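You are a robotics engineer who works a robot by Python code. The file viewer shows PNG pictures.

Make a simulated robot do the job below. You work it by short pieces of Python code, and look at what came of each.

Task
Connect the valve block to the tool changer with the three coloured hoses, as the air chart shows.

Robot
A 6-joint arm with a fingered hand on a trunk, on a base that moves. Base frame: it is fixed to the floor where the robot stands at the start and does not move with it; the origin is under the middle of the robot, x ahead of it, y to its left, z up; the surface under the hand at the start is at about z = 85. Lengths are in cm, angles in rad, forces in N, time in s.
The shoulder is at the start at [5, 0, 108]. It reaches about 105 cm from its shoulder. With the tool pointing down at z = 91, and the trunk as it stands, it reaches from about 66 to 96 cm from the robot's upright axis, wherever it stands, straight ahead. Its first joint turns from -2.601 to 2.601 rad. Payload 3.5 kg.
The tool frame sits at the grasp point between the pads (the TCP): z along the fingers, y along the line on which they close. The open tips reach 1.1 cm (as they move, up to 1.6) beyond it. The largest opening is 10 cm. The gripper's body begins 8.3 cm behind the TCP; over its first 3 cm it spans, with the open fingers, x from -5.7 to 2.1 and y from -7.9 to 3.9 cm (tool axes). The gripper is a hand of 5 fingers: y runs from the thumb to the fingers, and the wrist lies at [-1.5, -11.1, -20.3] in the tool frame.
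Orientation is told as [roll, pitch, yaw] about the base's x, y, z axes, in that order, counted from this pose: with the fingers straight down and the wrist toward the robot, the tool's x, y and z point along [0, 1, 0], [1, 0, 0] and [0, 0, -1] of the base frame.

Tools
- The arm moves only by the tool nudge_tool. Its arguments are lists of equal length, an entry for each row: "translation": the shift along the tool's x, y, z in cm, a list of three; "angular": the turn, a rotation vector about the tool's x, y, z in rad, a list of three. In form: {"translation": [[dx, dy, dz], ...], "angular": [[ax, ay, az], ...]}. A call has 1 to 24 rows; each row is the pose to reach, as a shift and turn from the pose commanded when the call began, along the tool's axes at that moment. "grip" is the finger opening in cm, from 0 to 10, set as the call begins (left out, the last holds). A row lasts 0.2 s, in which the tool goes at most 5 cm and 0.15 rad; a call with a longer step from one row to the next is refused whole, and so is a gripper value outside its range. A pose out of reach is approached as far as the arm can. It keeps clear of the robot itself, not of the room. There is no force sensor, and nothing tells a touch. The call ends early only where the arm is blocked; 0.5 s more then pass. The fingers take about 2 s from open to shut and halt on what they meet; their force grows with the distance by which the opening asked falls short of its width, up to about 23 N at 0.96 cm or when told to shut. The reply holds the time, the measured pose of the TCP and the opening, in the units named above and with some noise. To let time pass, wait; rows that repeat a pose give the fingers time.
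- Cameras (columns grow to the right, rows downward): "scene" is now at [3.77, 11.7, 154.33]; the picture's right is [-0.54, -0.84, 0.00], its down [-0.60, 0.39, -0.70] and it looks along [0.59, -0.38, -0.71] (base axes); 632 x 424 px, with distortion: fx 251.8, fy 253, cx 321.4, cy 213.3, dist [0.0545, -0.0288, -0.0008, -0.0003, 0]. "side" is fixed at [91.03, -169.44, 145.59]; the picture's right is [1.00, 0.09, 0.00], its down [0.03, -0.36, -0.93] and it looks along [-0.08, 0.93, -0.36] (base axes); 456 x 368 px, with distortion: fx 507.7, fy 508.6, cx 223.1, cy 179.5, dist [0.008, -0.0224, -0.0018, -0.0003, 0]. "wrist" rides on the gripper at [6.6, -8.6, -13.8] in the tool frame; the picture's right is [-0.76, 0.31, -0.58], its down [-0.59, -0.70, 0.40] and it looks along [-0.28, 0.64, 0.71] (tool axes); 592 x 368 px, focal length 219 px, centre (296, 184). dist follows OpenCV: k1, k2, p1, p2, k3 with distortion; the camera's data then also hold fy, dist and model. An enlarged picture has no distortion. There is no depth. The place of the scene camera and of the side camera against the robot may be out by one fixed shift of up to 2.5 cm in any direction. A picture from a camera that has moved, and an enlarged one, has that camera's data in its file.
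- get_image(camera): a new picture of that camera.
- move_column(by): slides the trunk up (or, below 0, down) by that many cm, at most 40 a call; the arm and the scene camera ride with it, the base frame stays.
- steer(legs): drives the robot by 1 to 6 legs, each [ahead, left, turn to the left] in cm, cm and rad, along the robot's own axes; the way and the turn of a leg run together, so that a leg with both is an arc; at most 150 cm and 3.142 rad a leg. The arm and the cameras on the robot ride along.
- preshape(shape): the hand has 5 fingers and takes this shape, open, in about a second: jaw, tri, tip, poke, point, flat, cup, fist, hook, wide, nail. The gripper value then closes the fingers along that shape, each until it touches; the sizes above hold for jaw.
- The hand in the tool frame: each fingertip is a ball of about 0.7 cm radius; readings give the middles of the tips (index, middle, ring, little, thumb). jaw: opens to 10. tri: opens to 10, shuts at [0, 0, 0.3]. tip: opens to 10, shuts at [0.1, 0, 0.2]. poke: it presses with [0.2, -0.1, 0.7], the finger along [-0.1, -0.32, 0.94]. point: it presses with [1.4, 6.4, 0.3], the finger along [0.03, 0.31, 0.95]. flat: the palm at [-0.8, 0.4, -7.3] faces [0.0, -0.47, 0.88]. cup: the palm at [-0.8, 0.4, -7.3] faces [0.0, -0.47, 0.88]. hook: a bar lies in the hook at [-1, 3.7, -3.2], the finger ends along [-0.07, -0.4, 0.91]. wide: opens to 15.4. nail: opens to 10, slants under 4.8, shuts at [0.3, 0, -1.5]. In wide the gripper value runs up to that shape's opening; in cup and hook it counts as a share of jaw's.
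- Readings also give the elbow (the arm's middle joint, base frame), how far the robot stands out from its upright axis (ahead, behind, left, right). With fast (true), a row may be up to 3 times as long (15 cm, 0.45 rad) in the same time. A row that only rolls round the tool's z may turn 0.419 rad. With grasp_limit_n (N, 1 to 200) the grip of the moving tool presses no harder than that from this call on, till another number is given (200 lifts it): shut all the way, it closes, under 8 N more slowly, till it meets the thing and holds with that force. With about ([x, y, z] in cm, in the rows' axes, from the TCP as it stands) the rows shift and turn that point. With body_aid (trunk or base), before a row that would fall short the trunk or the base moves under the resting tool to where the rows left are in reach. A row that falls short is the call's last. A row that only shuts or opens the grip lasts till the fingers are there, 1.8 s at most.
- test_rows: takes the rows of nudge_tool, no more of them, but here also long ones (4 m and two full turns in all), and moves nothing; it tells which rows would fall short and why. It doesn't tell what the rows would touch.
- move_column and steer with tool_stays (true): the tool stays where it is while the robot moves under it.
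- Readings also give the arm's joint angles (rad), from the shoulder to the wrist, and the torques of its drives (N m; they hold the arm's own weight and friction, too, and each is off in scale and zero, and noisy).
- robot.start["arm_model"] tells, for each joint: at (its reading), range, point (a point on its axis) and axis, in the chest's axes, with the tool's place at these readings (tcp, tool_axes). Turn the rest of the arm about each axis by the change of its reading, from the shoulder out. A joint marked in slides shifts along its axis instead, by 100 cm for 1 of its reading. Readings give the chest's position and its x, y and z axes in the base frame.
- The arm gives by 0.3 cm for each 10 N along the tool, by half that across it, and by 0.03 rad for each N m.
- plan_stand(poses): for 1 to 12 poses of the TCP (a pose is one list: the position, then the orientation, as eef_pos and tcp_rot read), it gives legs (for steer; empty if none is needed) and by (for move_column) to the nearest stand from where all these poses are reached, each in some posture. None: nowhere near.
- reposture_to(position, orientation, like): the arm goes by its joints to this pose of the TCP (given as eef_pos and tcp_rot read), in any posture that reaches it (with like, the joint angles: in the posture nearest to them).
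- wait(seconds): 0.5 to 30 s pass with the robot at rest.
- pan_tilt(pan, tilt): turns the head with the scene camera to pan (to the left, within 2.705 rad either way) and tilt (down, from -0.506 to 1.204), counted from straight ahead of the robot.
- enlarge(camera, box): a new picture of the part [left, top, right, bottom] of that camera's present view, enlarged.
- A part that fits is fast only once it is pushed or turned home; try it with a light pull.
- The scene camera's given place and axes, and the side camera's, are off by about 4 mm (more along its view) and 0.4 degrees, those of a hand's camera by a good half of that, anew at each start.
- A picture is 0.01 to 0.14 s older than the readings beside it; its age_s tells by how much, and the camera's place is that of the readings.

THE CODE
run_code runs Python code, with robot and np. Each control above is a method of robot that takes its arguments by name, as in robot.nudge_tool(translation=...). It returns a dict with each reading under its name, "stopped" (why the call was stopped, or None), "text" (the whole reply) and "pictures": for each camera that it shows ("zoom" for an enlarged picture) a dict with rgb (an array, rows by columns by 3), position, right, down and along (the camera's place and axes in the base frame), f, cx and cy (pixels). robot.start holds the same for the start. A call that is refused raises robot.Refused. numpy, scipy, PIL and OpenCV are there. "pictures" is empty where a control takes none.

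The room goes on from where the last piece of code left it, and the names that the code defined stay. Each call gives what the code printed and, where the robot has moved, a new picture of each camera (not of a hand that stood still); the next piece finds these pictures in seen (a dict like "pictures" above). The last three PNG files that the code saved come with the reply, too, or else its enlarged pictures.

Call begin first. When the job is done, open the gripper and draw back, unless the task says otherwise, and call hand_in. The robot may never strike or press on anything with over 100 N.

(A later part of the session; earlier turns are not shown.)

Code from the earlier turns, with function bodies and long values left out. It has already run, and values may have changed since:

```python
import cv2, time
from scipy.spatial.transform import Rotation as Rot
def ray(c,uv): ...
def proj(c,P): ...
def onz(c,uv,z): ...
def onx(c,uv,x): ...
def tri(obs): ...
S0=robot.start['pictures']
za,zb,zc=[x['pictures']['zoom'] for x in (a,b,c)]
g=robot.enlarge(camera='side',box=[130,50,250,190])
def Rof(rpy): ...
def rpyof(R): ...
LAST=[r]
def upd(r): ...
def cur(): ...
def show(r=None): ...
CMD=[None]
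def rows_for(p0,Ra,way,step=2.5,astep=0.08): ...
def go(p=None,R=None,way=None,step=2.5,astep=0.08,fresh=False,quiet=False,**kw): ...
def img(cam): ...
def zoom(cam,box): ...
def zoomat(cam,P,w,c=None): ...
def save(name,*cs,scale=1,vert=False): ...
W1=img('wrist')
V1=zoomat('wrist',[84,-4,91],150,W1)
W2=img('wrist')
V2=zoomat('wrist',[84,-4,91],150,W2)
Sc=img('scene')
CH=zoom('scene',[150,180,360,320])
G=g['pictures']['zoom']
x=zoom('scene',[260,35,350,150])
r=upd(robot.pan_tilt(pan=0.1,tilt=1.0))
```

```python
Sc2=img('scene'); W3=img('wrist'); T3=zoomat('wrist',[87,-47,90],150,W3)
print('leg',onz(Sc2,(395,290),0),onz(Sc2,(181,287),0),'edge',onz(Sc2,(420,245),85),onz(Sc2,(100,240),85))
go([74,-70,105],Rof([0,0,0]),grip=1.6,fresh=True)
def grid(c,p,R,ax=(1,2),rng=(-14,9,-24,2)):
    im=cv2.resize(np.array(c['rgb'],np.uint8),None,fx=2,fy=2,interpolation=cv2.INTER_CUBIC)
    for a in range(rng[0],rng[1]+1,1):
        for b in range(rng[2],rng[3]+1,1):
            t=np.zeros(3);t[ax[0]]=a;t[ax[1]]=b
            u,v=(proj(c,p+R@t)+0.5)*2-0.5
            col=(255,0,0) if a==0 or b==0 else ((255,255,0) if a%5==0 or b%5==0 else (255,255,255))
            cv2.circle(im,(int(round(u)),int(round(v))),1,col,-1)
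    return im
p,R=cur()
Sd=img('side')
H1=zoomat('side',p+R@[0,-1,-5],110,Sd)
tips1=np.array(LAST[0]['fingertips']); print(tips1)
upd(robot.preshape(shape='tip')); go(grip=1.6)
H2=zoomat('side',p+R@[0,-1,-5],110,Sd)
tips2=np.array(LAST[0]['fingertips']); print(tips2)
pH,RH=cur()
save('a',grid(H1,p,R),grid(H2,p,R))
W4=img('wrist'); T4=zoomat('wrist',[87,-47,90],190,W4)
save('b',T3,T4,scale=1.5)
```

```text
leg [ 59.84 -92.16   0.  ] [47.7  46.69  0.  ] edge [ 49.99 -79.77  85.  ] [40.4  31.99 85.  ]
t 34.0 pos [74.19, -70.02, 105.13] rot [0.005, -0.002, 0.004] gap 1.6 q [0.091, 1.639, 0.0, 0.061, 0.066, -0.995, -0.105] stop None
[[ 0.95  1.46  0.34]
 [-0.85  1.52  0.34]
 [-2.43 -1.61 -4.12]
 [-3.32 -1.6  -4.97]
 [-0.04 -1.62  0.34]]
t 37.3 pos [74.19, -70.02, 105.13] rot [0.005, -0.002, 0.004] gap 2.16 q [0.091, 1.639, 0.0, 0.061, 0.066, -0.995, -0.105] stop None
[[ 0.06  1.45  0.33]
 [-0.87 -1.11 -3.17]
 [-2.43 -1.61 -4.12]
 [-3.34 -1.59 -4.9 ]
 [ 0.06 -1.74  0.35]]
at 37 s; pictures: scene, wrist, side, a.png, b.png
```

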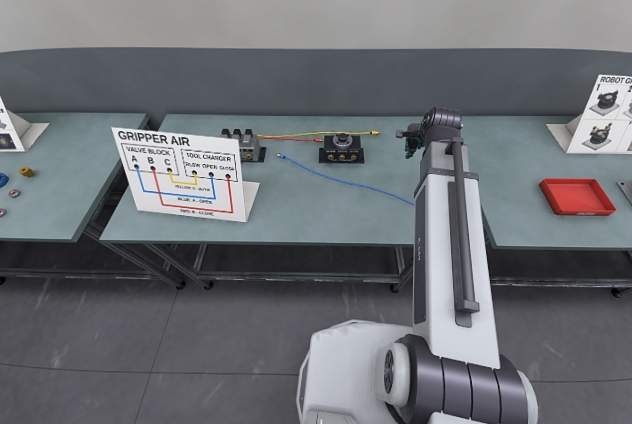

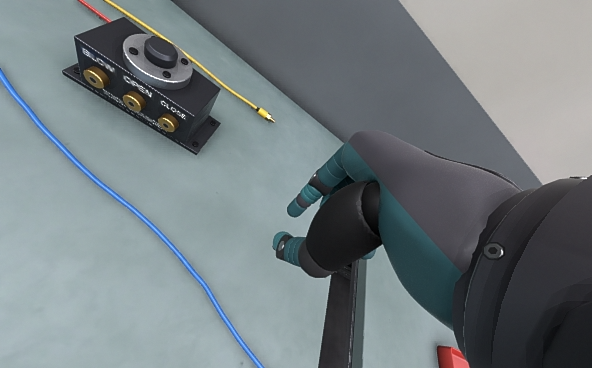

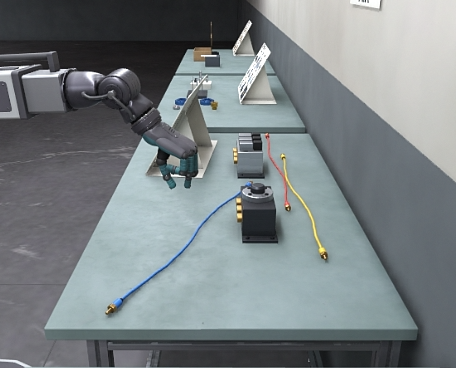

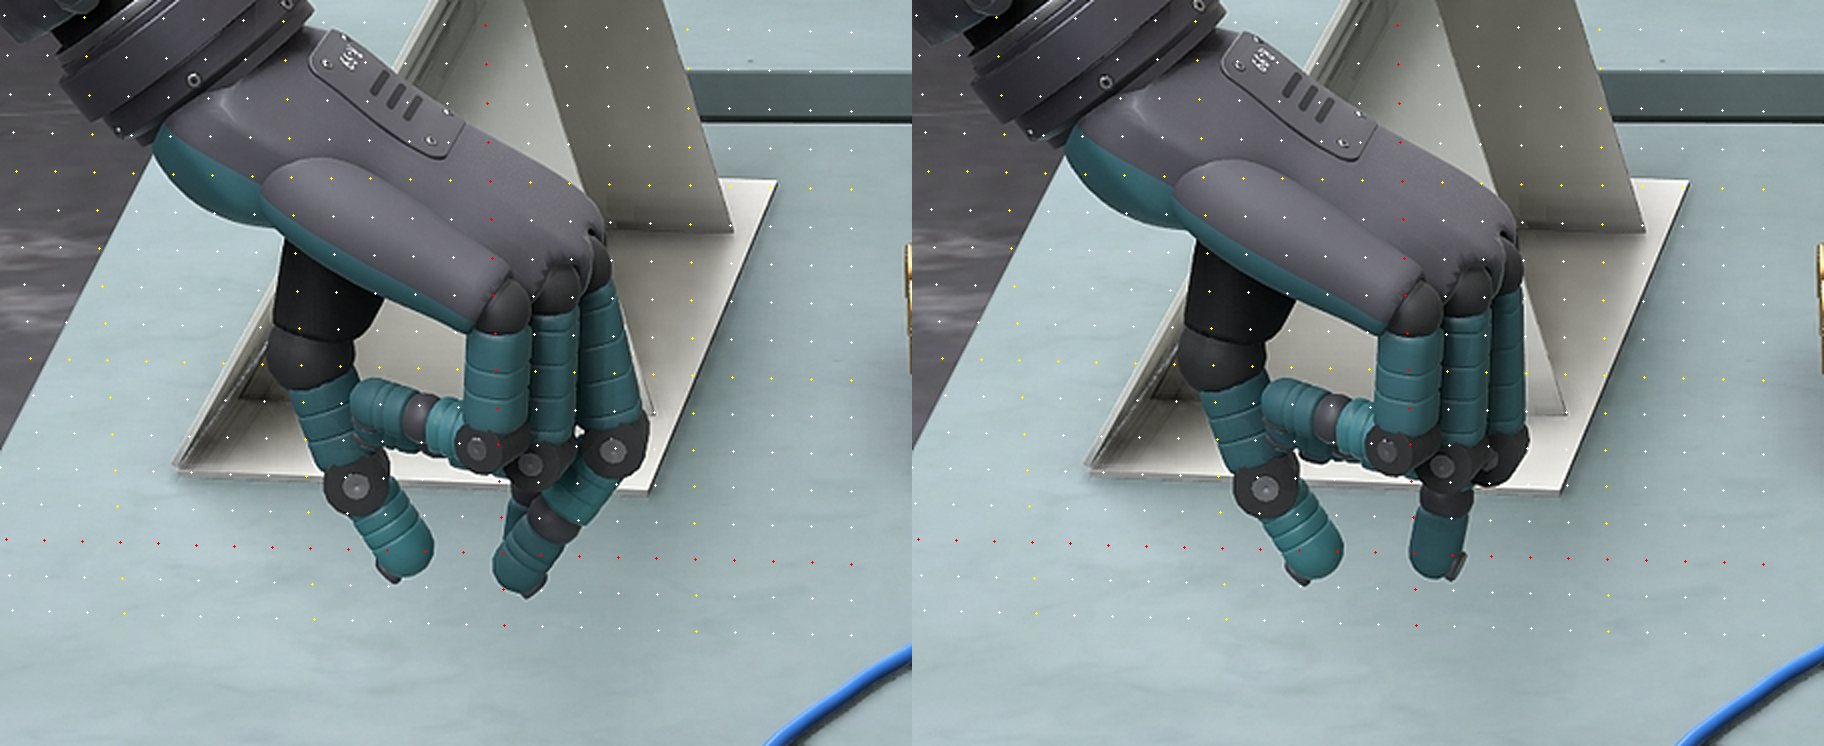

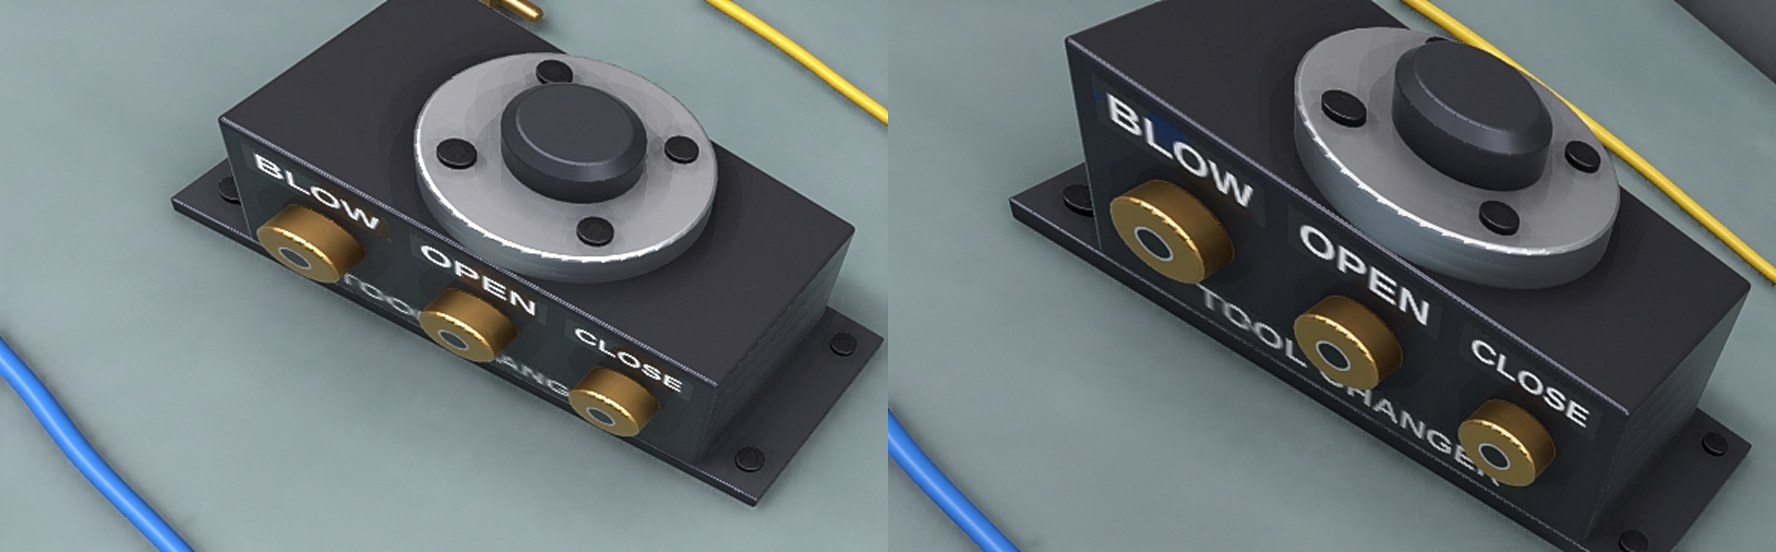

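```python
def us(uv,s,off=0): return ((uv[0]-off+0.5)/s-0.5,(uv[1]+0.5)/s-0.5)
TC={}
for n,a_,b_ in [('BLOW',(294,259),(1153,245)),('OPEN',(452,340),(1333,355)),('CLOSE',(600,411),(1494,456))]:
    TC[n],e=tri([(T3,us(a_,1.5)),(T4,us(b_,1.5,888))]); print(n,TC[n],e)
VB=dict(A=np.array([81.1,0.2,89.3]),B=np.array([81.5,-4.5,89.3]),C=np.array([81.95,-9.25,89.3]))
VIEWS={k:[] for k in list(TC)+list(VB)}
def portviews(D):
    w=img('wrist'); out=[]
    for n,P in D.items():
        z=zoomat('wrist',P,99,w); VIEWS[n].append(z)
        u,v=proj(z,P); u=int(np.clip(u,100,492)); v=int(np.clip(v,100,268))
        out.append(z['rgb'][v-100:v+100,u-100:u+100])
    return np.hstack(out)
o=[]
go([76,-56,96],Rof([0,0,0.3])); o.append(portviews(TC))
go([76,-40,97],Rof([0,0,-0.1])); o.append(portviews(TC))
save('a',*o,vert=True,scale=1.5)
```

```text
BLOW [ 85.35 -43.27  88.47] [0.11, 0.11]
OPEN [ 85.79 -48.11  88.54] [0.08, 0.08]
CLOSE [ 86.65 -52.7   87.89] [0.04, 0.04]
t 39.7 pos [75.88, -55.94, 95.91] rot [-0.004, 0.004, 0.3] gap 2.19 q [-0.108, 1.473, 0.0, 0.094, 0.147, -0.845, -0.248] stop None
t 42.2 pos [75.89, -39.95, 97.08] rot [-0.003, -0.002, -0.096] gap 2.19 q [-0.442, 1.501, 0.0, 0.138, -0.391, -0.965, 0.677] stop None
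at 42 s; pictures: scene, wrist, side, a.png
```

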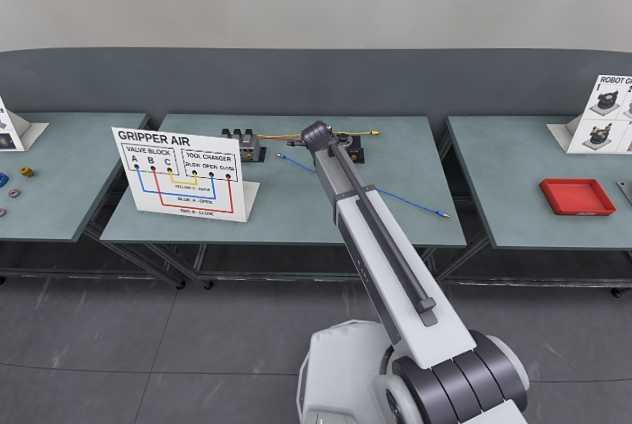

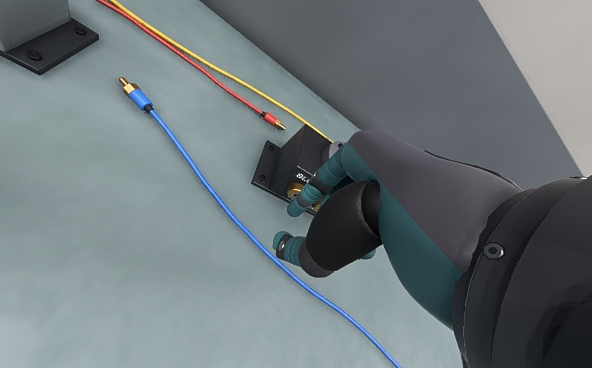

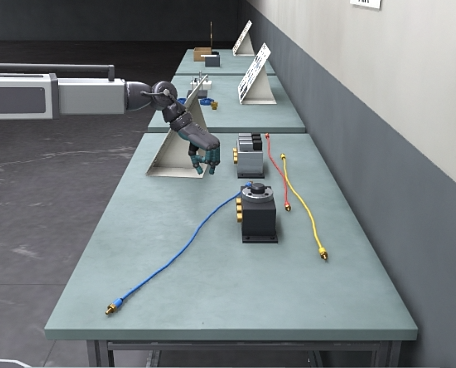

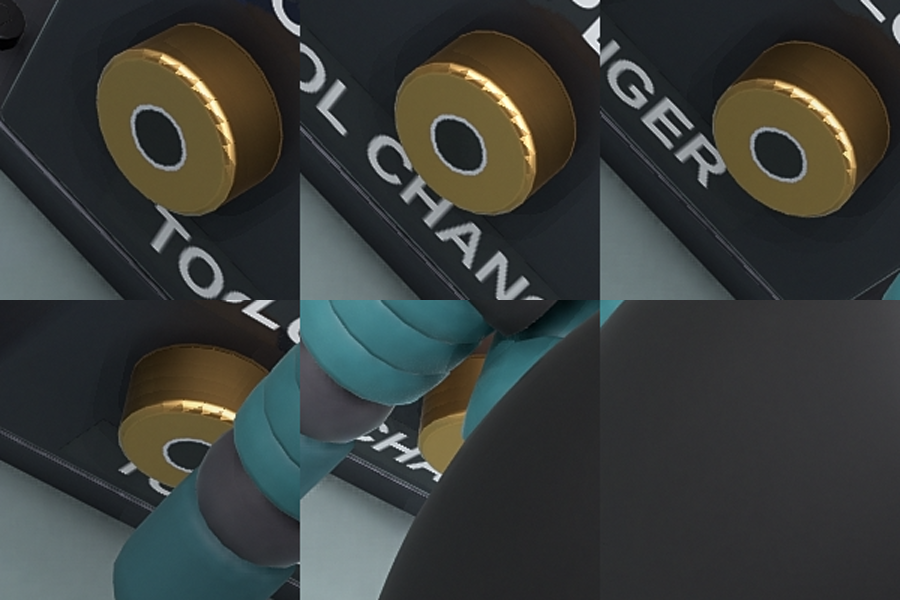

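```python
for k in TC: VIEWS[k].pop()
o=[]
go([74,-50,96],Rof([0,0,-0.8])); o.append(portviews(TC))
go([80,-62,98],Rof([0,0,0.7])); o.append(portviews(TC))
go([77,-30,98],Rof([0,0,0.7])); o.append(portviews(VB))
go([81,-25,102],Rof([0,0,0.8])); o.append(portviews(VB))
save('a',*o,vert=True,scale=1.3)
```

```text
t 44.4 pos [73.96, -50.13, 96.24] rot [-0.002, -0.004, -0.796] gap 2.19 q [-0.396, 1.485, 0.0, 0.131, -0.627, -1.281, 1.319] stop None
t 48.6 pos [80.14, -62.13, 97.98] rot [0.002, 0.005, 0.702] gap 2.19 q [0.059, 1.517, 0.0, 0.155, 0.487, -1.07, -0.894] stop None
t 51.6 pos [77.01, -30.04, 97.93] rot [-0.002, 0.006, 0.699] gap 2.19 q [-0.438, 1.518, 0.0, 0.188, 0.192, -0.902, -0.326] stop None
t 52.9 pos [80.96, -24.99, 101.92] rot [0.0, 0.007, 0.803] gap 2.19 q [-0.463, 1.58, 0.0, 0.251, 0.237, -0.981, -0.405] stop None
at 53 s; pictures: scene, wrist, side, a.png
```

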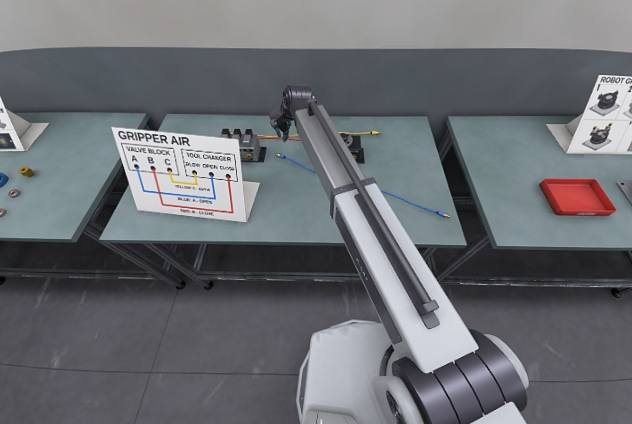

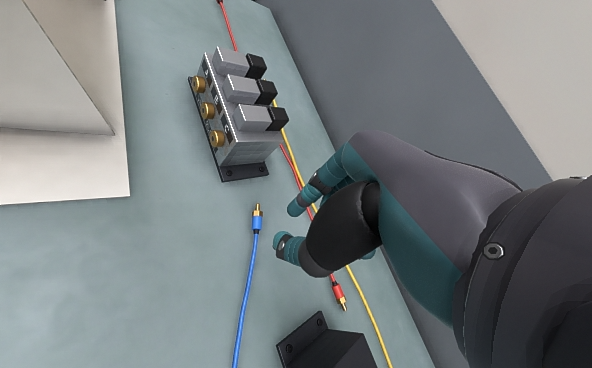

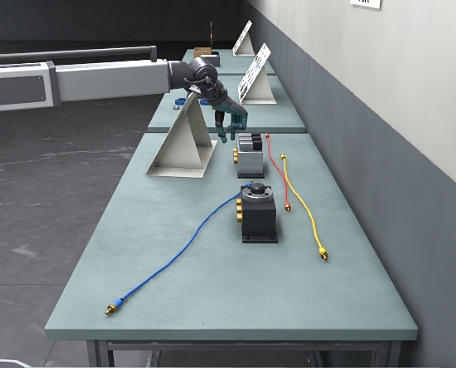

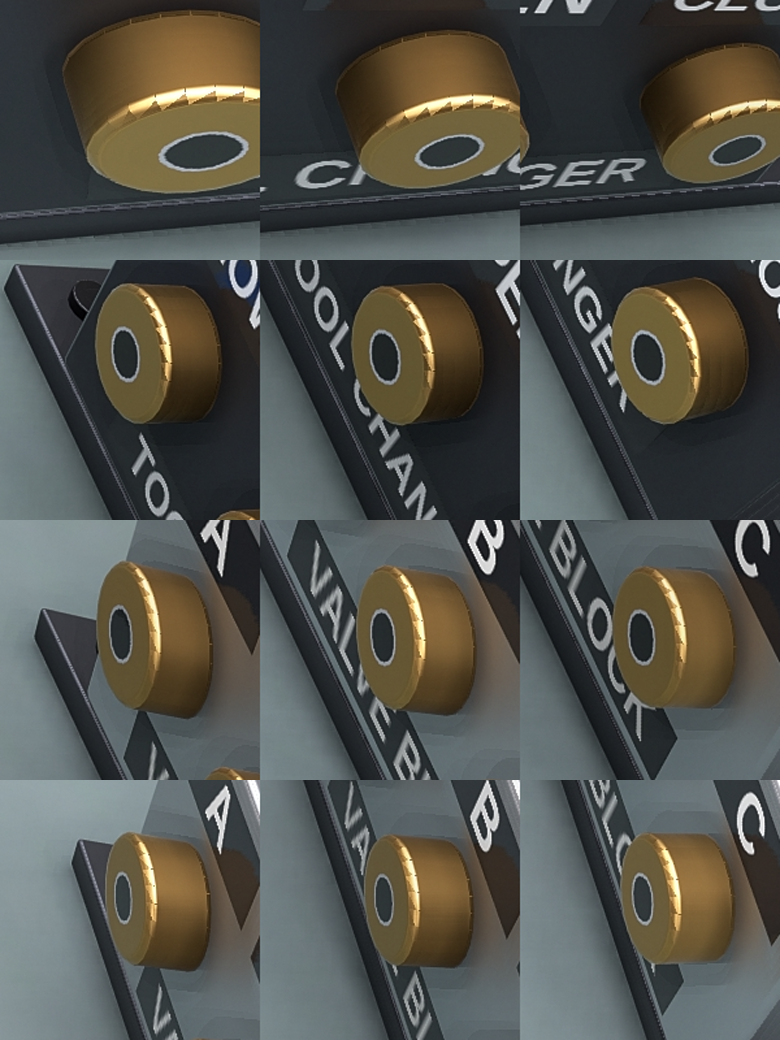

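```python
from scipy.optimize import least_squares
from scipy import ndimage as ndi
def camR(c): return np.stack([c['right'],c['down'],c['along']],1)
w=img('wrist'); p,R=cur()
Mn=R.T@camR(w); tn=R.T@(w['position']-p); print(Mn,tn)
U,_,Vt=np.linalg.svd(Mn); Mn=U@Vt
def hole(c,P,rad=110):
    im=np.array(c['rgb'],float); u,v=proj(c,P)
    g_=im.mean(2); sat=im[...,0]-im[...,2]
    dark=(g_<95)&(sat<15)
    lab,n=ndi.label(dark); best=None
    for i in range(1,n+1):
        m=lab==i; A=m.sum()
        if A<60 or A>6000: continue
        m=ndi.binary_fill_holes(m)
        ring=ndi.binary_dilation(m,iterations=9)&~ndi.binary_dilation(m,iterations=6)
        if (sat[ring]>30).mean()<0.85: continue
        yy,xx=np.nonzero(m); d=np.hypot(xx.mean()-u,yy.mean()-v)
        if d<rad and (best is None or d<best[0]): best=(d,xx.mean(),yy.mean(),m.sum())
    return None if best is None else best[1:3]
OBS=[]
for n in TC:
    for c in VIEWS[n]+[T3,T4]:
        h=hole(c,TC[n],110 if c['f']>1000 else 30)
        if h: OBS.append((n,c,h))
        else: print('miss',n)
for n in VB:
    for c in VIEWS[n]:
        h=hole(c,VB[n])
        if h: OBS.append((n,c,h))
        else: print('miss',n)
for n in list(TC)+list(VB):
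    print(n,tri([(c,h) for m,c,h in OBS if m==n]))
```

```text
[[-0.76 -0.59 -0.28]
 [ 0.31 -0.7   0.64]
 [-0.58  0.4   0.71]] [  6.56  -8.55 -13.89]
miss BLOW
miss OPEN
miss CLOSE
miss A
miss B
BLOW (array([ 84.49, -43.74,  89.73]), [0.09, 0.13, 0.19, 0.22])
OPEN (array([ 84.93, -48.38,  89.7 ]), [0.1, 0.13, 0.21, 0.24])
CLOSE (array([ 85.37, -53.03,  89.67]), [0.1, 0.13, 0.22, 0.25])
A (array([94.96, 29.85, 68.04]), [0.0])
B (array([  24.7 , -102.14,  173.26]), [0.0])
C (array([81.81, -9.04, 89.36]), [0.01, 0.01])
at 53 s; pictures: none, as the robot has not moved
```

```python
def hole(c,P,rad=110):
    im=np.array(c['rgb'],float); u,v=proj(c,P)
    g_=im.mean(2); sat=im[...,0]-im[...,2]
    brass=ndi.gaussian_filter(sat,0.7)>25
    lab,n=ndi.label(ndi.binary_fill_holes(brass)&~brass); best=None
    for i in range(1,n+1):
        m=lab==i; A=m.sum()
        if A<60 or A>9000: continue
        if (g_[m]<90).mean()<0.25: continue
        yy,xx=np.nonzero(m); d=np.hypot(xx.mean()-u,yy.mean()-v)
        if d<rad and (best is None or d<best[0]): best=(d,xx.mean(),yy.mean(),m.sum())
    return None if best is None else best[1:3]
OBS=[]
for n in TC:
    for c in VIEWS[n]+[T3,T4]:
        h=hole(c,TC[n],110 if c['f']>1000 else 30)
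        if h: OBS.append((n,c,h))
        else: print('miss',n)
for n in VB:
    for c in VIEWS[n]:
        h=hole(c,VB[n])
        if h: OBS.append((n,c,h))
        else: print('miss',n)
for n in list(TC)+list(VB):
    print(n,tri([(c,h) for m,c,h in OBS if m==n]))
CAL=np.zeros(6)
def fix(c,cal=None):
    cal=CAL if cal is None else cal
    Rc=camR(c); Rt=Rc@Mn.T
    d=dict(c); d['position']=np.array(c['position'])+Rt@cal[:3]
    Rn=Rt@Rot.from_rotvec(cal[3:6]).as_matrix()@Mn
    d['right'],d['down'],d['along']=Rn.T
    return d
def ports(x):
    tc=x[0:3]; vb=x[3:6]; a1,a2,s1,s2=x[6:10]
    l1=np.array([-np.sin(a1),np.cos(a1),0]); l2=np.array([-np.sin(a2),np.cos(a2),0])
    return dict(BLOW=tc+s1*l1,OPEN=tc,CLOSE=tc-s1*l1,A=vb+s2*l2,B=vb,C=vb-s2*l2)
def rayres(c,uv,P):
    o,d=ray(c,uv); e=P-o; e=e-d*(e@d); return e
EXTRA=[]
def res(x):
    P=ports(x); cal=x[10:16]; out=[]
    for n,c,h in OBS: out+=list(rayres(fix(c,cal),h,P[n])/0.1)
    out+=list(cal[:3]/0.2)+list(cal[3:]/0.004)
    out+=[(x[2]-x[5])/0.1,(x[8]-x[9])/0.05,(x[6]-x[7])/0.01]
    return np.array(out)
x0=np.r_[84.9,-48.4,89.7,81.5,-4.5,89.5,0.09,0.09,4.7,4.7,np.zeros(6)]
s=least_squares(res,x0); print(np.round(s.x,4).tolist(),s.cost)
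print(res(s.x)[:3*len(OBS)].reshape(-1,3)*0.1)
```

```text
BLOW (array([ 84.7 , -43.7 ,  89.57]), [0.14, 0.25, 0.25, 0.37, 0.14])
OPEN (array([ 85.15, -48.38,  89.53]), [0.15, 0.25, 0.28, 0.37, 0.14])
CLOSE (array([ 85.6 , -53.07,  89.5 ]), [0.15, 0.26, 0.31, 0.37, 0.14])
A (array([80.93,  0.37, 89.42]), [0.02, 0.02])
B (array([81.37, -4.32, 89.39]), [0.01, 0.01])
C (array([81.81, -9.03, 89.36]), [0.01, 0.01])
[84.8692, -48.1237, 89.1234, 80.9346, -4.4231, 89.1363, 0.0893, 0.0898, 4.7652, 4.7636, 0.0977, -0.2586, -0.0025, 0.0082, 0.0036, -0.0005] 6.830099603070473
[[ 0.02  0.03  0.03]
 [-0.02  0.03 -0.02]
 [-0.01 -0.05 -0.05]
 [-0.06 -0.02 -0.03]
 [ 0.07  0.01  0.05]
 [ 0.02  0.03  0.03]
 [-0.01  0.   -0.01]
 [-0.02 -0.06 -0.05]
 [-0.06  0.01 -0.02]
 [ 0.06  0.02  0.05]
 [ 0.03  0.03  0.03]
 [-0.01 -0.02  0.01]
 [-0.03 -0.06 -0.05]
 [-0.05  0.03 -0.01]
 [ 0.06  0.02  0.05]
 [ 0.01 -0.02 -0.02]
 [-0.01  0.03  0.02]
 [ 0.01 -0.02 -0.02]
 [-0.01  0.02  0.01]
 [ 0.01 -0.02 -0.02]
 [-0.01  0.02  0.01]]
at 53 s; pictures: none, as the robot has not moved
```

```python
CAL=s.x[10:16].copy(); PORT=ports(s.x); XS=s.x.copy()
go([80,-32,104],Rof([0,0,0.3]))
r=upd(robot.steer(legs=[[14.5,-2.5,0]],tool_stays=True)); CMD[0]=None
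print(r['text'])
r=upd(robot.pan_tilt(pan=0.45,tilt=0.95))
PB=np.array([87.0,-20.5,85.8])
BV=[]
go([84,-30,97],Rof([0,0,0.6]),grip=3.6); BV.append(zoomat('wrist',PB,120))
go([88,-24,95],Rof([0,0,-0.3])); BV.append(zoomat('wrist',PB,120))
save('a',*BV,scale=1.5)
```

```text
t 54.7 pos [79.91, -31.94, 104.04] rot [0.001, 0.001, 0.297] gap 2.19 q [-0.457, 1.609, 0.0, 0.199, -0.119, -0.976, 0.197] stop None
t: 58.4
eef_pos: [79.51, -31.86, 104.18]
tcp_rot: [-0.005, 0.001, 0.304]
finger_gap: 2.19
shape: tip
fingertips: [[0.06, 1.45, 0.33], [-0.87, -1.11, -3.17], [-2.43, -1.61, -4.12], [-3.34, -1.59, -4.9], [-0.01, -1.63, 0.28]]
joint angles: [-0.611, 1.62, 0.0, 0.087, -0.223, -1.011, 0.375]
joint torques: [1.94, 17.21, -0.14, 1.51, -0.53, 0.96, -0.03]
elbow: [61.43, -42.71, 124.12]
trunk travel left (down, up): [-71.2, -0.2]
robot x, y, heading: [18.28, -69.69, 0.003]
stands out: [66.0, 33.3, 42.5, 31.0]
chest position: [18.3, -69.48, 121.56]
chest axes: [[1.0, 0.0074, 0.0008], [-0.0074, 1.0, -0.0014], [-0.0008, 0.0014, 1.0]]
head pan, tilt: [0.098, 1.002]
t 60.9 pos [84.16, -29.94, 97.23] rot [0.004, 0.0, 0.602] gap 2.95 q [-0.536, 1.501, 0.0, 0.136, 0.051, -0.855, -0.077] stop None
t 63.9 pos [88.11, -23.96, 95.16] rot [0.004, -0.001, -0.304] gap 2.95 q [-0.714, 1.484, 0.0, 0.237, -0.588, -1.176, 1.173] stop None
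at 64 s; pictures: scene, wrist, side, a.png
```

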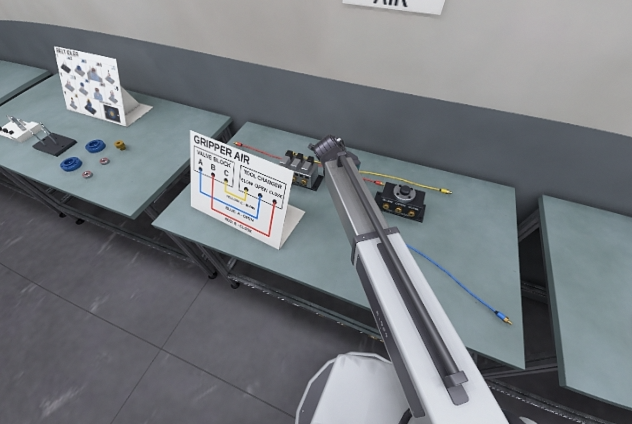

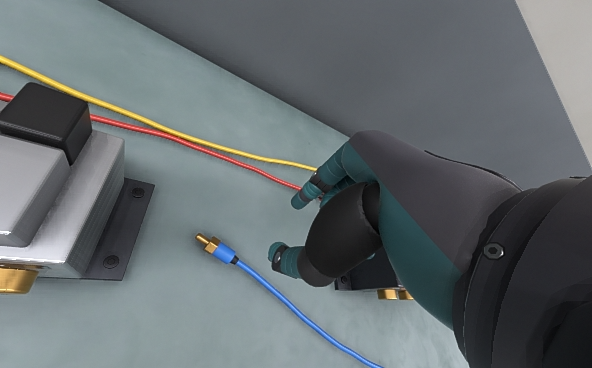

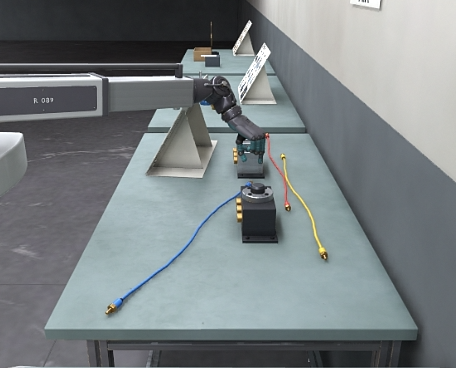

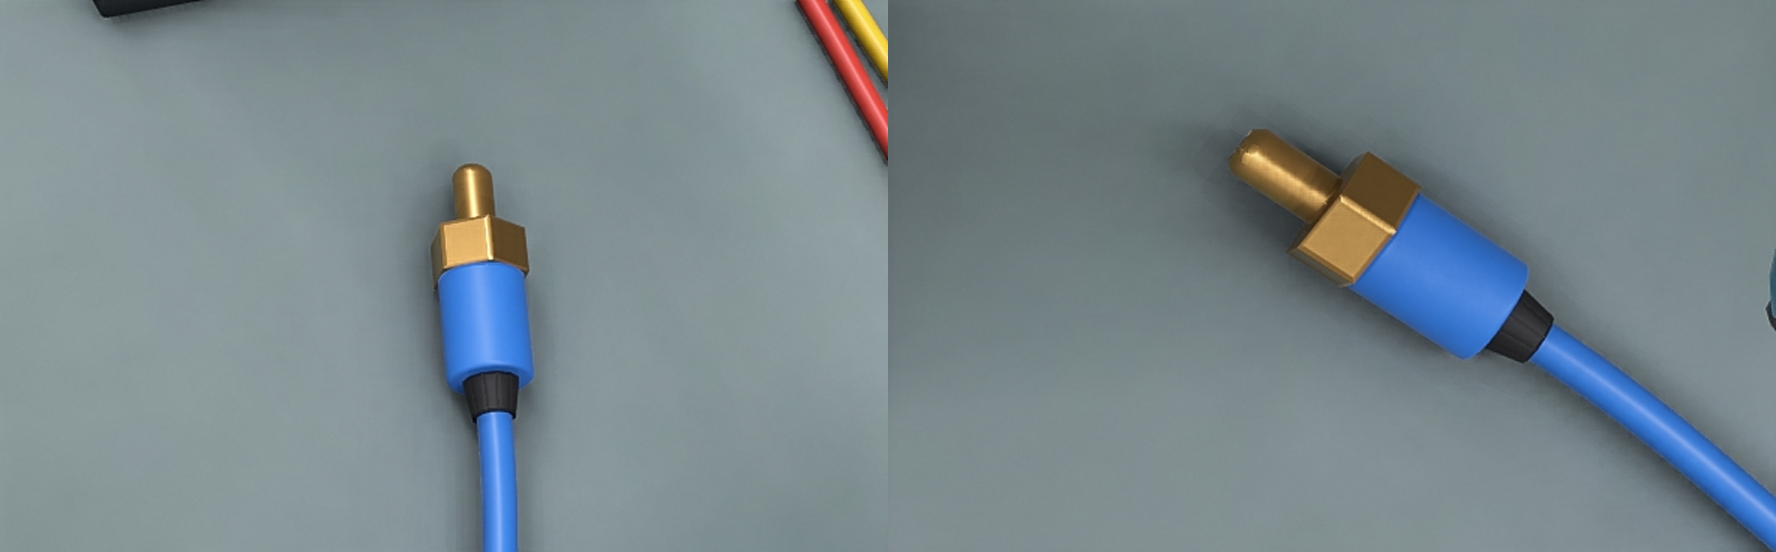

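```python
DIM=dict(Ln=1.3,rn=0.3,Lh=0.8,rh=0.92,Ls=2.1,rs=0.78)
ang=np.linspace(0,2*np.pi,36,endpoint=False)
def circ(s_,r_,a=ang): return np.stack([np.full(len(a),s_),r_*np.cos(a),r_*np.sin(a)],1)
def parts(D,roll=0):
    Ln,rn,Lh,rh,Ls,rs=[D[k] for k in ['Ln','rn','Lh','rh','Ls','rs']]
    nip=np.vstack([circ(0,rn)]+[circ(Ln-rn*0.85*(1-np.sin(t)),rn*np.cos(t)) for t in np.linspace(0,1.15,5)])
    ha=roll+np.arange(6)*np.pi/3
    hx=np.vstack([circ(0,rh,ha),circ(-Lh,rh,ha)])
    sl=np.vstack([circ(-Lh,rs),circ(-Lh-Ls+0.12,rs),circ(-Lh-Ls,rs-0.12)])
    return [nip,hx,sl]
def frame(a,up=(0,0,1)):
    a=np.array(a,float);a/=np.linalg.norm(a); y=np.cross(up,a); y/=np.linalg.norm(y); return np.stack([a,y,np.cross(a,y)],1)
def dirv(yaw,el): return np.array([np.cos(el)*np.cos(yaw),np.cos(el)*np.sin(yaw),np.sin(el)])
def pj(c,P):
    Q=(P-c['position'])@camR(c); return np.stack([c['f']*Q[:,0]/Q[:,2]+c['cx'],c.get('fy',c['f'])*Q[:,1]/Q[:,2]+c['cy']],1)
from scipy.spatial import ConvexHull
def hulls(c,o,F,D,roll):
    out=[]
    for P in parts(D,roll):
        q=pj(c,o+P@F.T); out.append(q[ConvexHull(q).vertices])
    return out
def sdist(poly,X):
    A=poly;B=np.roll(poly,-1,0);E=B-A
    W=X[:,None]-A[None]; t=np.clip((W*E).sum(2)/((E*E).sum(1)+1e-12),0,1)
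    d=np.linalg.norm(W-t[...,None]*E,axis=2).min(1)
    ins=((E[None,:,0]*W[...,1]-E[None,:,1]*W[...,0])>=0).all(1)
    return np.where(ins,-d,d)
def masks(c,col):
    im=cv2.GaussianBlur(np.array(c['rgb'],np.uint8),(0,0),0.8); hsv=cv2.cvtColor(im,cv2.COLOR_RGB2HSV).astype(int); H,S,V=hsv[...,0],hsv[...,1],hsv[...,2]
    f=im.astype(float)
    brass=(H>=10)&(H<=32)&(f[...,0]-f[...,2]>14)&(S>55)
    m={'blue':(H>=101)&(H<=116)&(S>120)&(V>70),'red':((H<=7)|(H>=172))&(S>100)&(V>60),'yellow':(H>=20)&(H<=32)&(S>120)&(V>90)}[col]
    finger=((H>=82)&(H<=100)&(S>85))|(V<50)
    return brass,m,finger
def edgepts(c,col,o,F,D,roll,tol):
    brass,m,finger=masks(c,col)
    M=ndi.binary_closing(brass|m,iterations=2); M=ndi.binary_fill_holes(M); M=ndi.binary_opening(M,iterations=1)
    cs,_=cv2.findContours(M.astype(np.uint8),cv2.RETR_LIST,cv2.CHAIN_APPROX_NONE)
    X=np.vstack([k[:,0] for k in cs]); h_,w_=M.shape
    X=X[(X[:,0]>1)&(X[:,1]>1)&(X[:,0]<w_-2)&(X[:,1]<h_-2)]
    fd=ndi.distance_transform_edt(~ndi.binary_opening(finger&~M,iterations=2))
    X=X[fd[X[:,1],X[:,0]]>4].astype(float)
    Hs=hulls(c,o,F,D,roll); d=np.min([sdist(h,X) for h in Hs],0)
    pxcm=c['f']/((o-c['position'])@c['along'])
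    keep=np.abs(d)<tol*pxcm
    back=pj(c,np.array([o+F[:,0]*(-D['Lh']-D['Ls']-0.6)]))[0]
    keep&=np.linalg.norm(X-back,axis=1)>0.62*pxcm
    return X[keep][::2],pxcm
def overlay(c,o,F,D=None,roll=0,X=None,sc=1.5):
    im=cv2.resize(np.array(c['rgb'],np.uint8),None,fx=sc,fy=sc,interpolation=cv2.INTER_CUBIC)
    for h in hulls(c,o,F,D or DIM,roll): cv2.polylines(im,[np.round(((h+0.5)*sc-0.5)*8).astype(np.int32)],True,(255,0,255),1,cv2.LINE_AA,3)
    if X is not None:
        for u,v in X: cv2.circle(im,(int((u+.5)*sc),int((v+.5)*sc)),1,(0,255,0),-1)
    return im
def fitplug(cs,col,o,yaw,el=0,roll=0,dims=False,zprior=None,elprior=None,tols=(0.8,0.4,0.2,0.12),base=None):
    # pose given in frame base=(p,R) (default: world)
    bp,bR=base or (np.zeros(3),np.eye(3))
    keys=list(DIM); x=np.r_[o,yaw,el,roll,[DIM[k] for k in keys] if dims else []]
    def un(x): return bp+bR@x[:3],bR@frame(dirv(x[3],x[4])),(dict(zip(keys,x[6:])) if dims else DIM),x[5]
    for it,tol in enumerate(tols):
        E=[edgepts(c,col,*un(x),tol) for c in cs]
        def rs(x):
            out=[]
            for c,(X,k) in zip(cs,E):
                if len(X): out.append((np.min([sdist(h,X) for h in hulls(c,*un(x))],0)+0.5)/k/0.02)
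            if zprior is not None: out.append(np.full(25,(x[2]-zprior[0])/zprior[1]))
            if elprior is not None: out.append(np.full(25,(x[4]-elprior[0])/elprior[1]))
            return np.concatenate(out)
        best=None
        for r0 in ([0,0.35,0.7] if it==1 else [0]):
            xi=x.copy(); xi[5]+=r0
            s_=least_squares(rs,xi,loss='soft_l1' if it<2 else 'cauchy',max_nfev=40)
            if best is None or s_.cost<best.cost: best=s_
        x=best.x
    o_,F,D,ro=un(x)
    ims=[overlay(c,o_,F,D,ro,X) for c,(X,k) in zip(cs,E)]
    print('fit',np.round(x,3).tolist(),'med res cm',round(float(np.median(np.abs(best.fun)))*0.02,3),[len(e[0]) for e in E])
    return x,ims
BF=[fix(c) for c in BV]
t1=tri([(BF[0],us((471,170),1.5)),(BF[1],us((1245,145),1.5,888))]); t2=tri([(BF[0],us((495,412),1.5)),(BF[1],us((1540,347),1.5,888))])
print(t1,t2)
d=t1[0]-t2[0]; yaw=np.arctan2(d[1],d[0]); o=t1[0]-1.2*d/np.linalg.norm(d)
x,ims=fitplug(BF,'blue',o,yaw,dims=True)
save('a',*ims)
```

```text
(array([ 88.02, -18.64,  85.52]), [0.06, 0.06]) (array([ 86.21, -23.24,  85.78]), [0.0, 0.0])
fit [87.593, -19.986, 85.415, 1.223, 0.014, 0.268, 1.51, 0.355, 0.484, 0.936, 2.387, 0.752] med res cm 0.018 [155, 214]
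at 64 s; pictures: a.png
```

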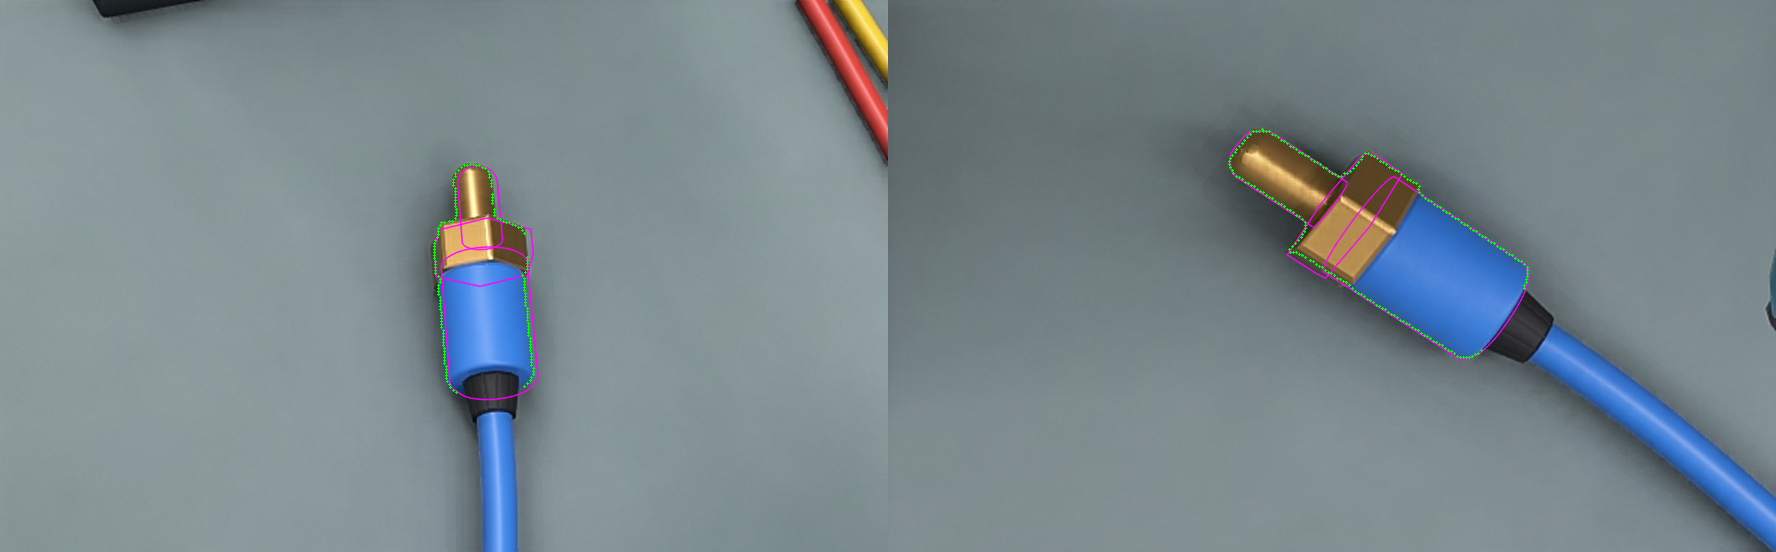

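```python
x2,ims=fitplug(BF[1:],'blue',x[:3],x[3],roll=0.0,dims=True,zprior=(85.5,0.01),elprior=(0,0.01))
save('a',*ims)
AY=0.0895
AX=np.array([np.cos(AY),np.sin(AY),0]); LT=np.array([-np.sin(AY),np.cos(AY),0]); UP=np.array([0,0,1.])
def Rplug(yaw,phi=0,th=0):
    # tool x along heading yaw; phi: roll about it (fingers toward left); th>0 leans the hand toward the plug's tip
    return Rot.from_euler('z',yaw).as_matrix()@Rot.from_euler('x',phi).as_matrix()@np.diag([1,-1,-1.])@Rot.from_euler('y',-th).as_matrix()
def quad(a,b,c,d,n=40,m=40):
    s_,t=np.meshgrid(np.linspace(0,1,n),np.linspace(0,1,m)); s_=s_.reshape(-1,1);t=t.reshape(-1,1)
    a,b,c,d=map(np.array,(a,b,c,d)); return (a*(1-s_)+b*s_)*(1-t)+(d*(1-s_)+c*s_)*t
print('TR',onz(fix(W2),(89,303),110.8),'baseR',onz(fix(W2),(144,256.5),85.1),'gusset foot',onz(fix(W2),(97,237),85.1))
CHART=np.vstack([quad([52.5,-16,85],[53.5,26,85],[68.6,26,111],[67.9,-16,111],60,50),quad([52.5,-16,85.2],[53.5,26,85.2],[73,26,85.2],[72,-16,85.2]),
  quad([54,-8.5,85],[70.5,-8.5,85],[64.5,-8.5,105],[64.4,-8.5,105],25,25),quad([54,19,85],[71.3,19,85],[65,19,105],[64.9,19,105],25,25)])
def boxd(P,o,lo,hi):
    Q=(P-o)@np.stack([AX,LT,UP],1); d=np.maximum(np.array(lo)-Q,Q-np.array(hi))
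    return np.linalg.norm(np.maximum(d,0),axis=1)+np.minimum(d.max(1),0)
def seg(a,b,r1,r2=None,n=6):
    r2=r1 if r2 is None else r2
    return [np.r_[np.array(a)*(1-t)+np.array(b)*t,r1*(1-t)+r2*t] for t in np.linspace(0,1,n)]
HAND=np.array(seg([0,1.6,.3],[.6,2.6,-3.2],.7,.9)+seg([.6,2.6,-3.2],[1.2,2.6,-7.3],.9,1.1)+seg([0,-1.6,.3],[0.1,-2.9,-1.7],.75,.95)+seg([.1,-2.9,-1.7],[.3,-4,-5],.95,1.2)+seg([.3,-4,-5],[.3,-3.5,-9],1.2,2)
 +seg([-.9,3.1,-2.8],[-.8,2.9,-7.3],.9)+seg([-.9,3.1,-2.8],[-.9,-1.1,-3.2],.9,.7)+seg([-2.7,2.4,-3.2],[-2.7,2.6,-7.5],.9)+seg([-4.4,1.4,-4.2],[-4.7,1.6,-8],.9,1.1)+seg([-4.4,1.4,-4.2],[-3.3,-1.6,-4.9],.9,.7)
 +seg([0.6,1.5,-8],[0,-4,-11.5],1.7,2.2)+seg([-4,0.8,-8.5],[-3.3,-4,-11.5],1.7,2.2)+seg([-1.5,-6.3,-13.8],[-1.5,-11.1,-20.3],3.8,4)+[np.r_[-1.5,-11.1,-20.3,5.6],np.r_[7,-9.3,-14.6,2.4]])
from scipy.spatial import cKDTree
KD=cKDTree(CHART)
def shoulder():
    r=LAST[0]; return np.array(r['chest position'])+np.array(r['chest axes']).T@[5.06,-0.07,0]
def clear(p,R,sh=None):
    sh=shoulder() if sh is None else sh
    C=p+HAND[:,:3]@R.T; r=HAND[:,3]
    o={}
    o['h-chart']=(KD.query(C)[0]-r).min()
    o['table']=(C[:,2]-r).min()-84.8
    for nm,pc,top in [('vb',PORT['B'],7.0),('tc',PORT['OPEN'],7.5)]:
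        o[nm]=min((boxd(C,pc,[1.2,-7.5,-5],[9.5,7.5,4.1])-r).min(),(boxd(C,pc,[1.8,-6.2,0],[9.2,6.2,top])-r).min(),(boxd(C,pc,[1.0,-10,-5],[9.7,10,-3.4])-r).min())
    dm=9
    for P in PORT.values():
        a=(C-P)@AX; rad=np.linalg.norm((C-P)-np.outer(a,AX),axis=1)
        dm=min(dm,(np.hypot(np.maximum(np.maximum(-a,a-1.2),0),np.maximum(rad-1.25,0))-r).min())
    o['ports']=dm
    wc=p+R@[-1.5,-11.1,-20.3]; L=np.linalg.norm(wc-sh); e=(wc-sh)/L; F=frame(e)
    Q=(CHART-sh)@F
    def bd(lo,hi):
        d=np.maximum(np.array(lo)-Q,Q-np.array(hi)); return (np.linalg.norm(np.maximum(d,0),axis=1)+np.minimum(d.max(1),0)).min()
    o['beam']=min(bd([0,-4.0,-4.2],[L,4.0,4.2]),bd([0,-2,0],[L-10,2,7.5]),bd([0,-5.2,-5.5],[45,5.2,5.5]))
    o['wall']=(( np.array([112,41,0])-C)@AX-r).min()
    o['L']=L; o['q6']=np.arccos(e@(R@[0,0.6,0.8]))
    return {k:round(float(v),2) for k,v in o.items()}
for n,phis in [('A',[60,68,75,82]),('B',[50,60,70]),('C',[35,50,60])]:
    for ph in phis:
        for back in [2.3,4.8]:
            print(n,ph,back,clear(PORT[n]-back*AX,Rplug(AY,np.radians(ph))))
print(clear(*cur()))
```

```text
fit [87.579, -19.969, 85.5, 1.219, -0.0, -0.795, 1.495, 0.353, 0.767, 0.918, 2.089, 0.751] med res cm 0.004 [214]
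TR [ 67.56 -14.89 110.8 ] baseR [ 71.37 -14.98  85.1 ] gusset foot [70.68 -6.44 85.1 ]
A 60 2.3 {'h-chart': 4.09, 'table': 2.1, 'vb': 1.2, 'tc': 27.67, 'ports': 0.35, 'beam': 0.44, 'wall': 27.9, 'L': 80.15, 'q6': 1.16}
A 60 4.8 {'h-chart': 2.04, 'table': 2.1, 'vb': 3.7, 'tc': 28.18, 'ports': 2.67, 'beam': -1.05, 'wall': 30.4, 'L': 78.32, 'q6': 1.15}
A 68 2.3 {'h-chart': 3.73, 'table': 1.61, 'vb': 1.2, 'tc': 24.59, 'ports': 0.14, 'beam': 2.2, 'wall': 27.9, 'L': 78.78, 'q6': 1.07}
A 68 4.8 {'h-chart': 1.74, 'table': 1.61, 'vb': 3.7, 'tc': 25.15, 'ports': 2.55, 'beam': 0.73, 'wall': 30.4, 'L': 76.92, 'q6': 1.05}
A 75 2.3 {'h-chart': 3.29, 'table': 1.17, 'vb': 1.2, 'tc': 22.01, 'ports': 0.03, 'beam': 3.65, 'wall': 27.9, 'L': 77.87, 'q6': 1.0}
A 75 4.8 {'h-chart': 1.47, 'table': 1.17, 'vb': 3.41, 'tc': 22.57, 'ports': 2.51, 'beam': 2.24, 'wall': 30.4, 'L': 75.98, 'q6': 0.98}
A 82 2.3 {'h-chart': 2.82, 'table': 0.76, 'vb': 1.2, 'tc': 19.5, 'ports': 0.01, 'beam': 5.41, 'wall': 27.9, 'L': 77.26, 'q6': 0.94}
A 82 4.8 {'h-chart': 1.2, 'table': 0.76, 'vb': 2.38, 'tc': 20.11, 'ports': 2.51, 'beam': 4.23, 'wall': 30.4, 'L': 75.36, 'q6': 0.92}
B 50 2.3 {'h-chart': 4.36, 'table': 2.22, 'vb': 1.2, 'tc': 26.22, 'ports': 0.48, 'beam': 1.2, 'wall': 27.9, 'L': 79.14, 'q6': 1.29}
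B 50 4.8 {'h-chart': 1.87, 'table': 2.22, 'vb': 3.7, 'tc': 26.57, 'ports': 2.91, 'beam': -0.28, 'wall': 30.4, 'L': 77.29, 'q6': 1.28}
B 60 2.3 {'h-chart': 4.5, 'table': 2.1, 'vb': 1.2, 'tc': 23.38, 'ports': 0.35, 'beam': 3.69, 'wall': 27.9, 'L': 77.13, 'q6': 1.17}
B 60 4.8 {'h-chart': 2.31, 'table': 2.1, 'vb': 3.7, 'tc': 23.97, 'ports': 2.82, 'beam': 2.23, 'wall': 30.4, 'L': 75.22, 'q6': 1.16}
B 70 2.3 {'h-chart': 3.87, 'table': 1.48, 'vb': 1.21, 'tc': 19.52, 'ports': 0.35, 'beam': 6.05, 'wall': 27.9, 'L': 75.6, 'q6': 1.06}
B 70 4.8 {'h-chart': 2.15, 'table': 1.48, 'vb': 3.71, 'tc': 20.19, 'ports': 2.79, 'beam': 4.62, 'wall': 30.4, 'L': 73.66, 'q6': 1.05}
C 35 2.3 {'h-chart': 4.3, 'table': 2.47, 'vb': 2.23, 'tc': 23.12, 'ports': 1.52, 'beam': 0.47, 'wall': 27.9, 'L': 79.68, 'q6': 1.47}
C 35 4.8 {'h-chart': 1.84, 'table': 2.47, 'vb': 4.61, 'tc': 23.46, 'ports': 3.9, 'beam': -1.02, 'wall': 30.4, 'L': 77.83, 'q6': 1.47}
C 50 2.3 {'h-chart': 5.0, 'table': 2.22, 'vb': 2.24, 'tc': 21.69, 'ports': 1.52, 'beam': 4.51, 'wall': 27.9, 'L': 76.15, 'q6': 1.29}
C 50 4.8 {'h-chart': 2.62, 'table': 2.22, 'vb': 4.67, 'tc': 22.05, 'ports': 3.9, 'beam': 3.06, 'wall': 30.4, 'L': 74.22, 'q6': 1.28}
C 60 2.3 {'h-chart': 4.8, 'table': 2.1, 'vb': 2.22, 'tc': 19.27, 'ports': 1.52, 'beam': 7.19, 'wall': 27.9, 'L': 74.28, 'q6': 1.18}
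C 60 4.8 {'h-chart': 3.2, 'table': 2.1, 'vb': 4.66, 'tc': 19.95, 'ports': 3.9, 'beam': 5.78, 'wall': 30.4, 'L': 72.3, 'q6': 1.17}
{'h-chart': 6.26, 'table': 9.31, 'vb': 11.01, 'tc': 12.27, 'ports': 9.0, 'beam': 6.66, 'wall': 25.66, 'L': 71.8, 'q6': 1.18}
at 64 s; pictures: a.png
```

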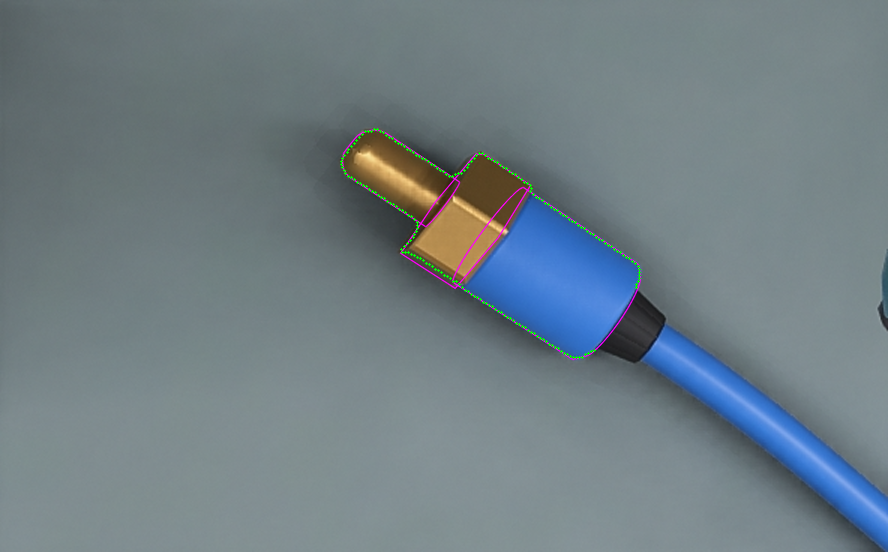

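```python
DIM.update(Ln=1.5,rn=0.352,Lh=0.8,rh=0.92,Ls=2.07,rs=0.751)
def Rx(a): return Rot.from_euler('x',a).as_matrix()
def Ry(a): return Rot.from_euler('y',a).as_matrix()
p,R=cur(); q=LAST[0]['joint angles']
wc=p+R@[-1.5,-11.1,-20.3]; F=frame(wc-shoulder())
KK=(F@Rx(q[4])@Ry(-q[5])@Rx(q[6])).T@R; print(KK)
def ik(p,R,sh=None):
    sh=shoulder() if sh is None else sh
    wc=p+R@[-1.5,-11.1,-20.3]; F=frame(wc-sh); M=F.T@R@KK.T
    a,b,c=Rot.from_matrix(M).as_euler('XYX')
    return np.array([np.linalg.norm(wc-sh),np.arcsin(F[2,0]),a,-b,c])
print(ik(p,R),q)
for ph in [0,40,75]:
    print(ph,ik(PORT['A']-2.3*AX,Rplug(AY,np.radians(ph))),ik(PORT['OPEN']-12*AX+5*UP,Rplug(AY,np.radians(ph))),clear(PORT['OPEN']-12*AX+5*UP,Rplug(AY,np.radians(ph))))
```

```text
[[ 0.   0.6  0.8]
 [ 1.  -0.  -0. ]
 [-0.   0.8 -0.6]]
[71.8  -0.09 -0.59 -1.18  1.17] [-0.714, 1.484, 0.0, 0.237, -0.588, -1.176, 1.173]
0 [96.79 -0.13 -0.41 -1.95  2.42] [56.91 -0.13 -0.57 -1.75  2.05] {'h-chart': 17.08, 'table': 8.27, 'vb': 29.38, 'tc': 11.82, 'ports': 9.0, 'beam': 19.13, 'wall': 37.59, 'L': 56.91, 'q6': 1.75}
40 [84.85 -0.12  0.03 -1.42  2.36] [51.13 -0.09  0.05 -1.46  1.79] {'h-chart': 32.5, 'table': 7.37, 'vb': 35.4, 'tc': 11.59, 'ports': 9.0, 'beam': 34.29, 'wall': 37.59, 'L': 51.13, 'q6': 1.47}
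75 [77.87 -0.21  0.61 -0.99  2.01] [50.98 -0.23  0.67 -1.4   1.41] {'h-chart': 33.38, 'table': 6.15, 'vb': 36.21, 'tc': 10.91, 'ports': 9.0, 'beam': 45.23, 'wall': 37.59, 'L': 50.98, 'q6': 1.4}
at 64 s; pictures: none, as the robot has not moved
```

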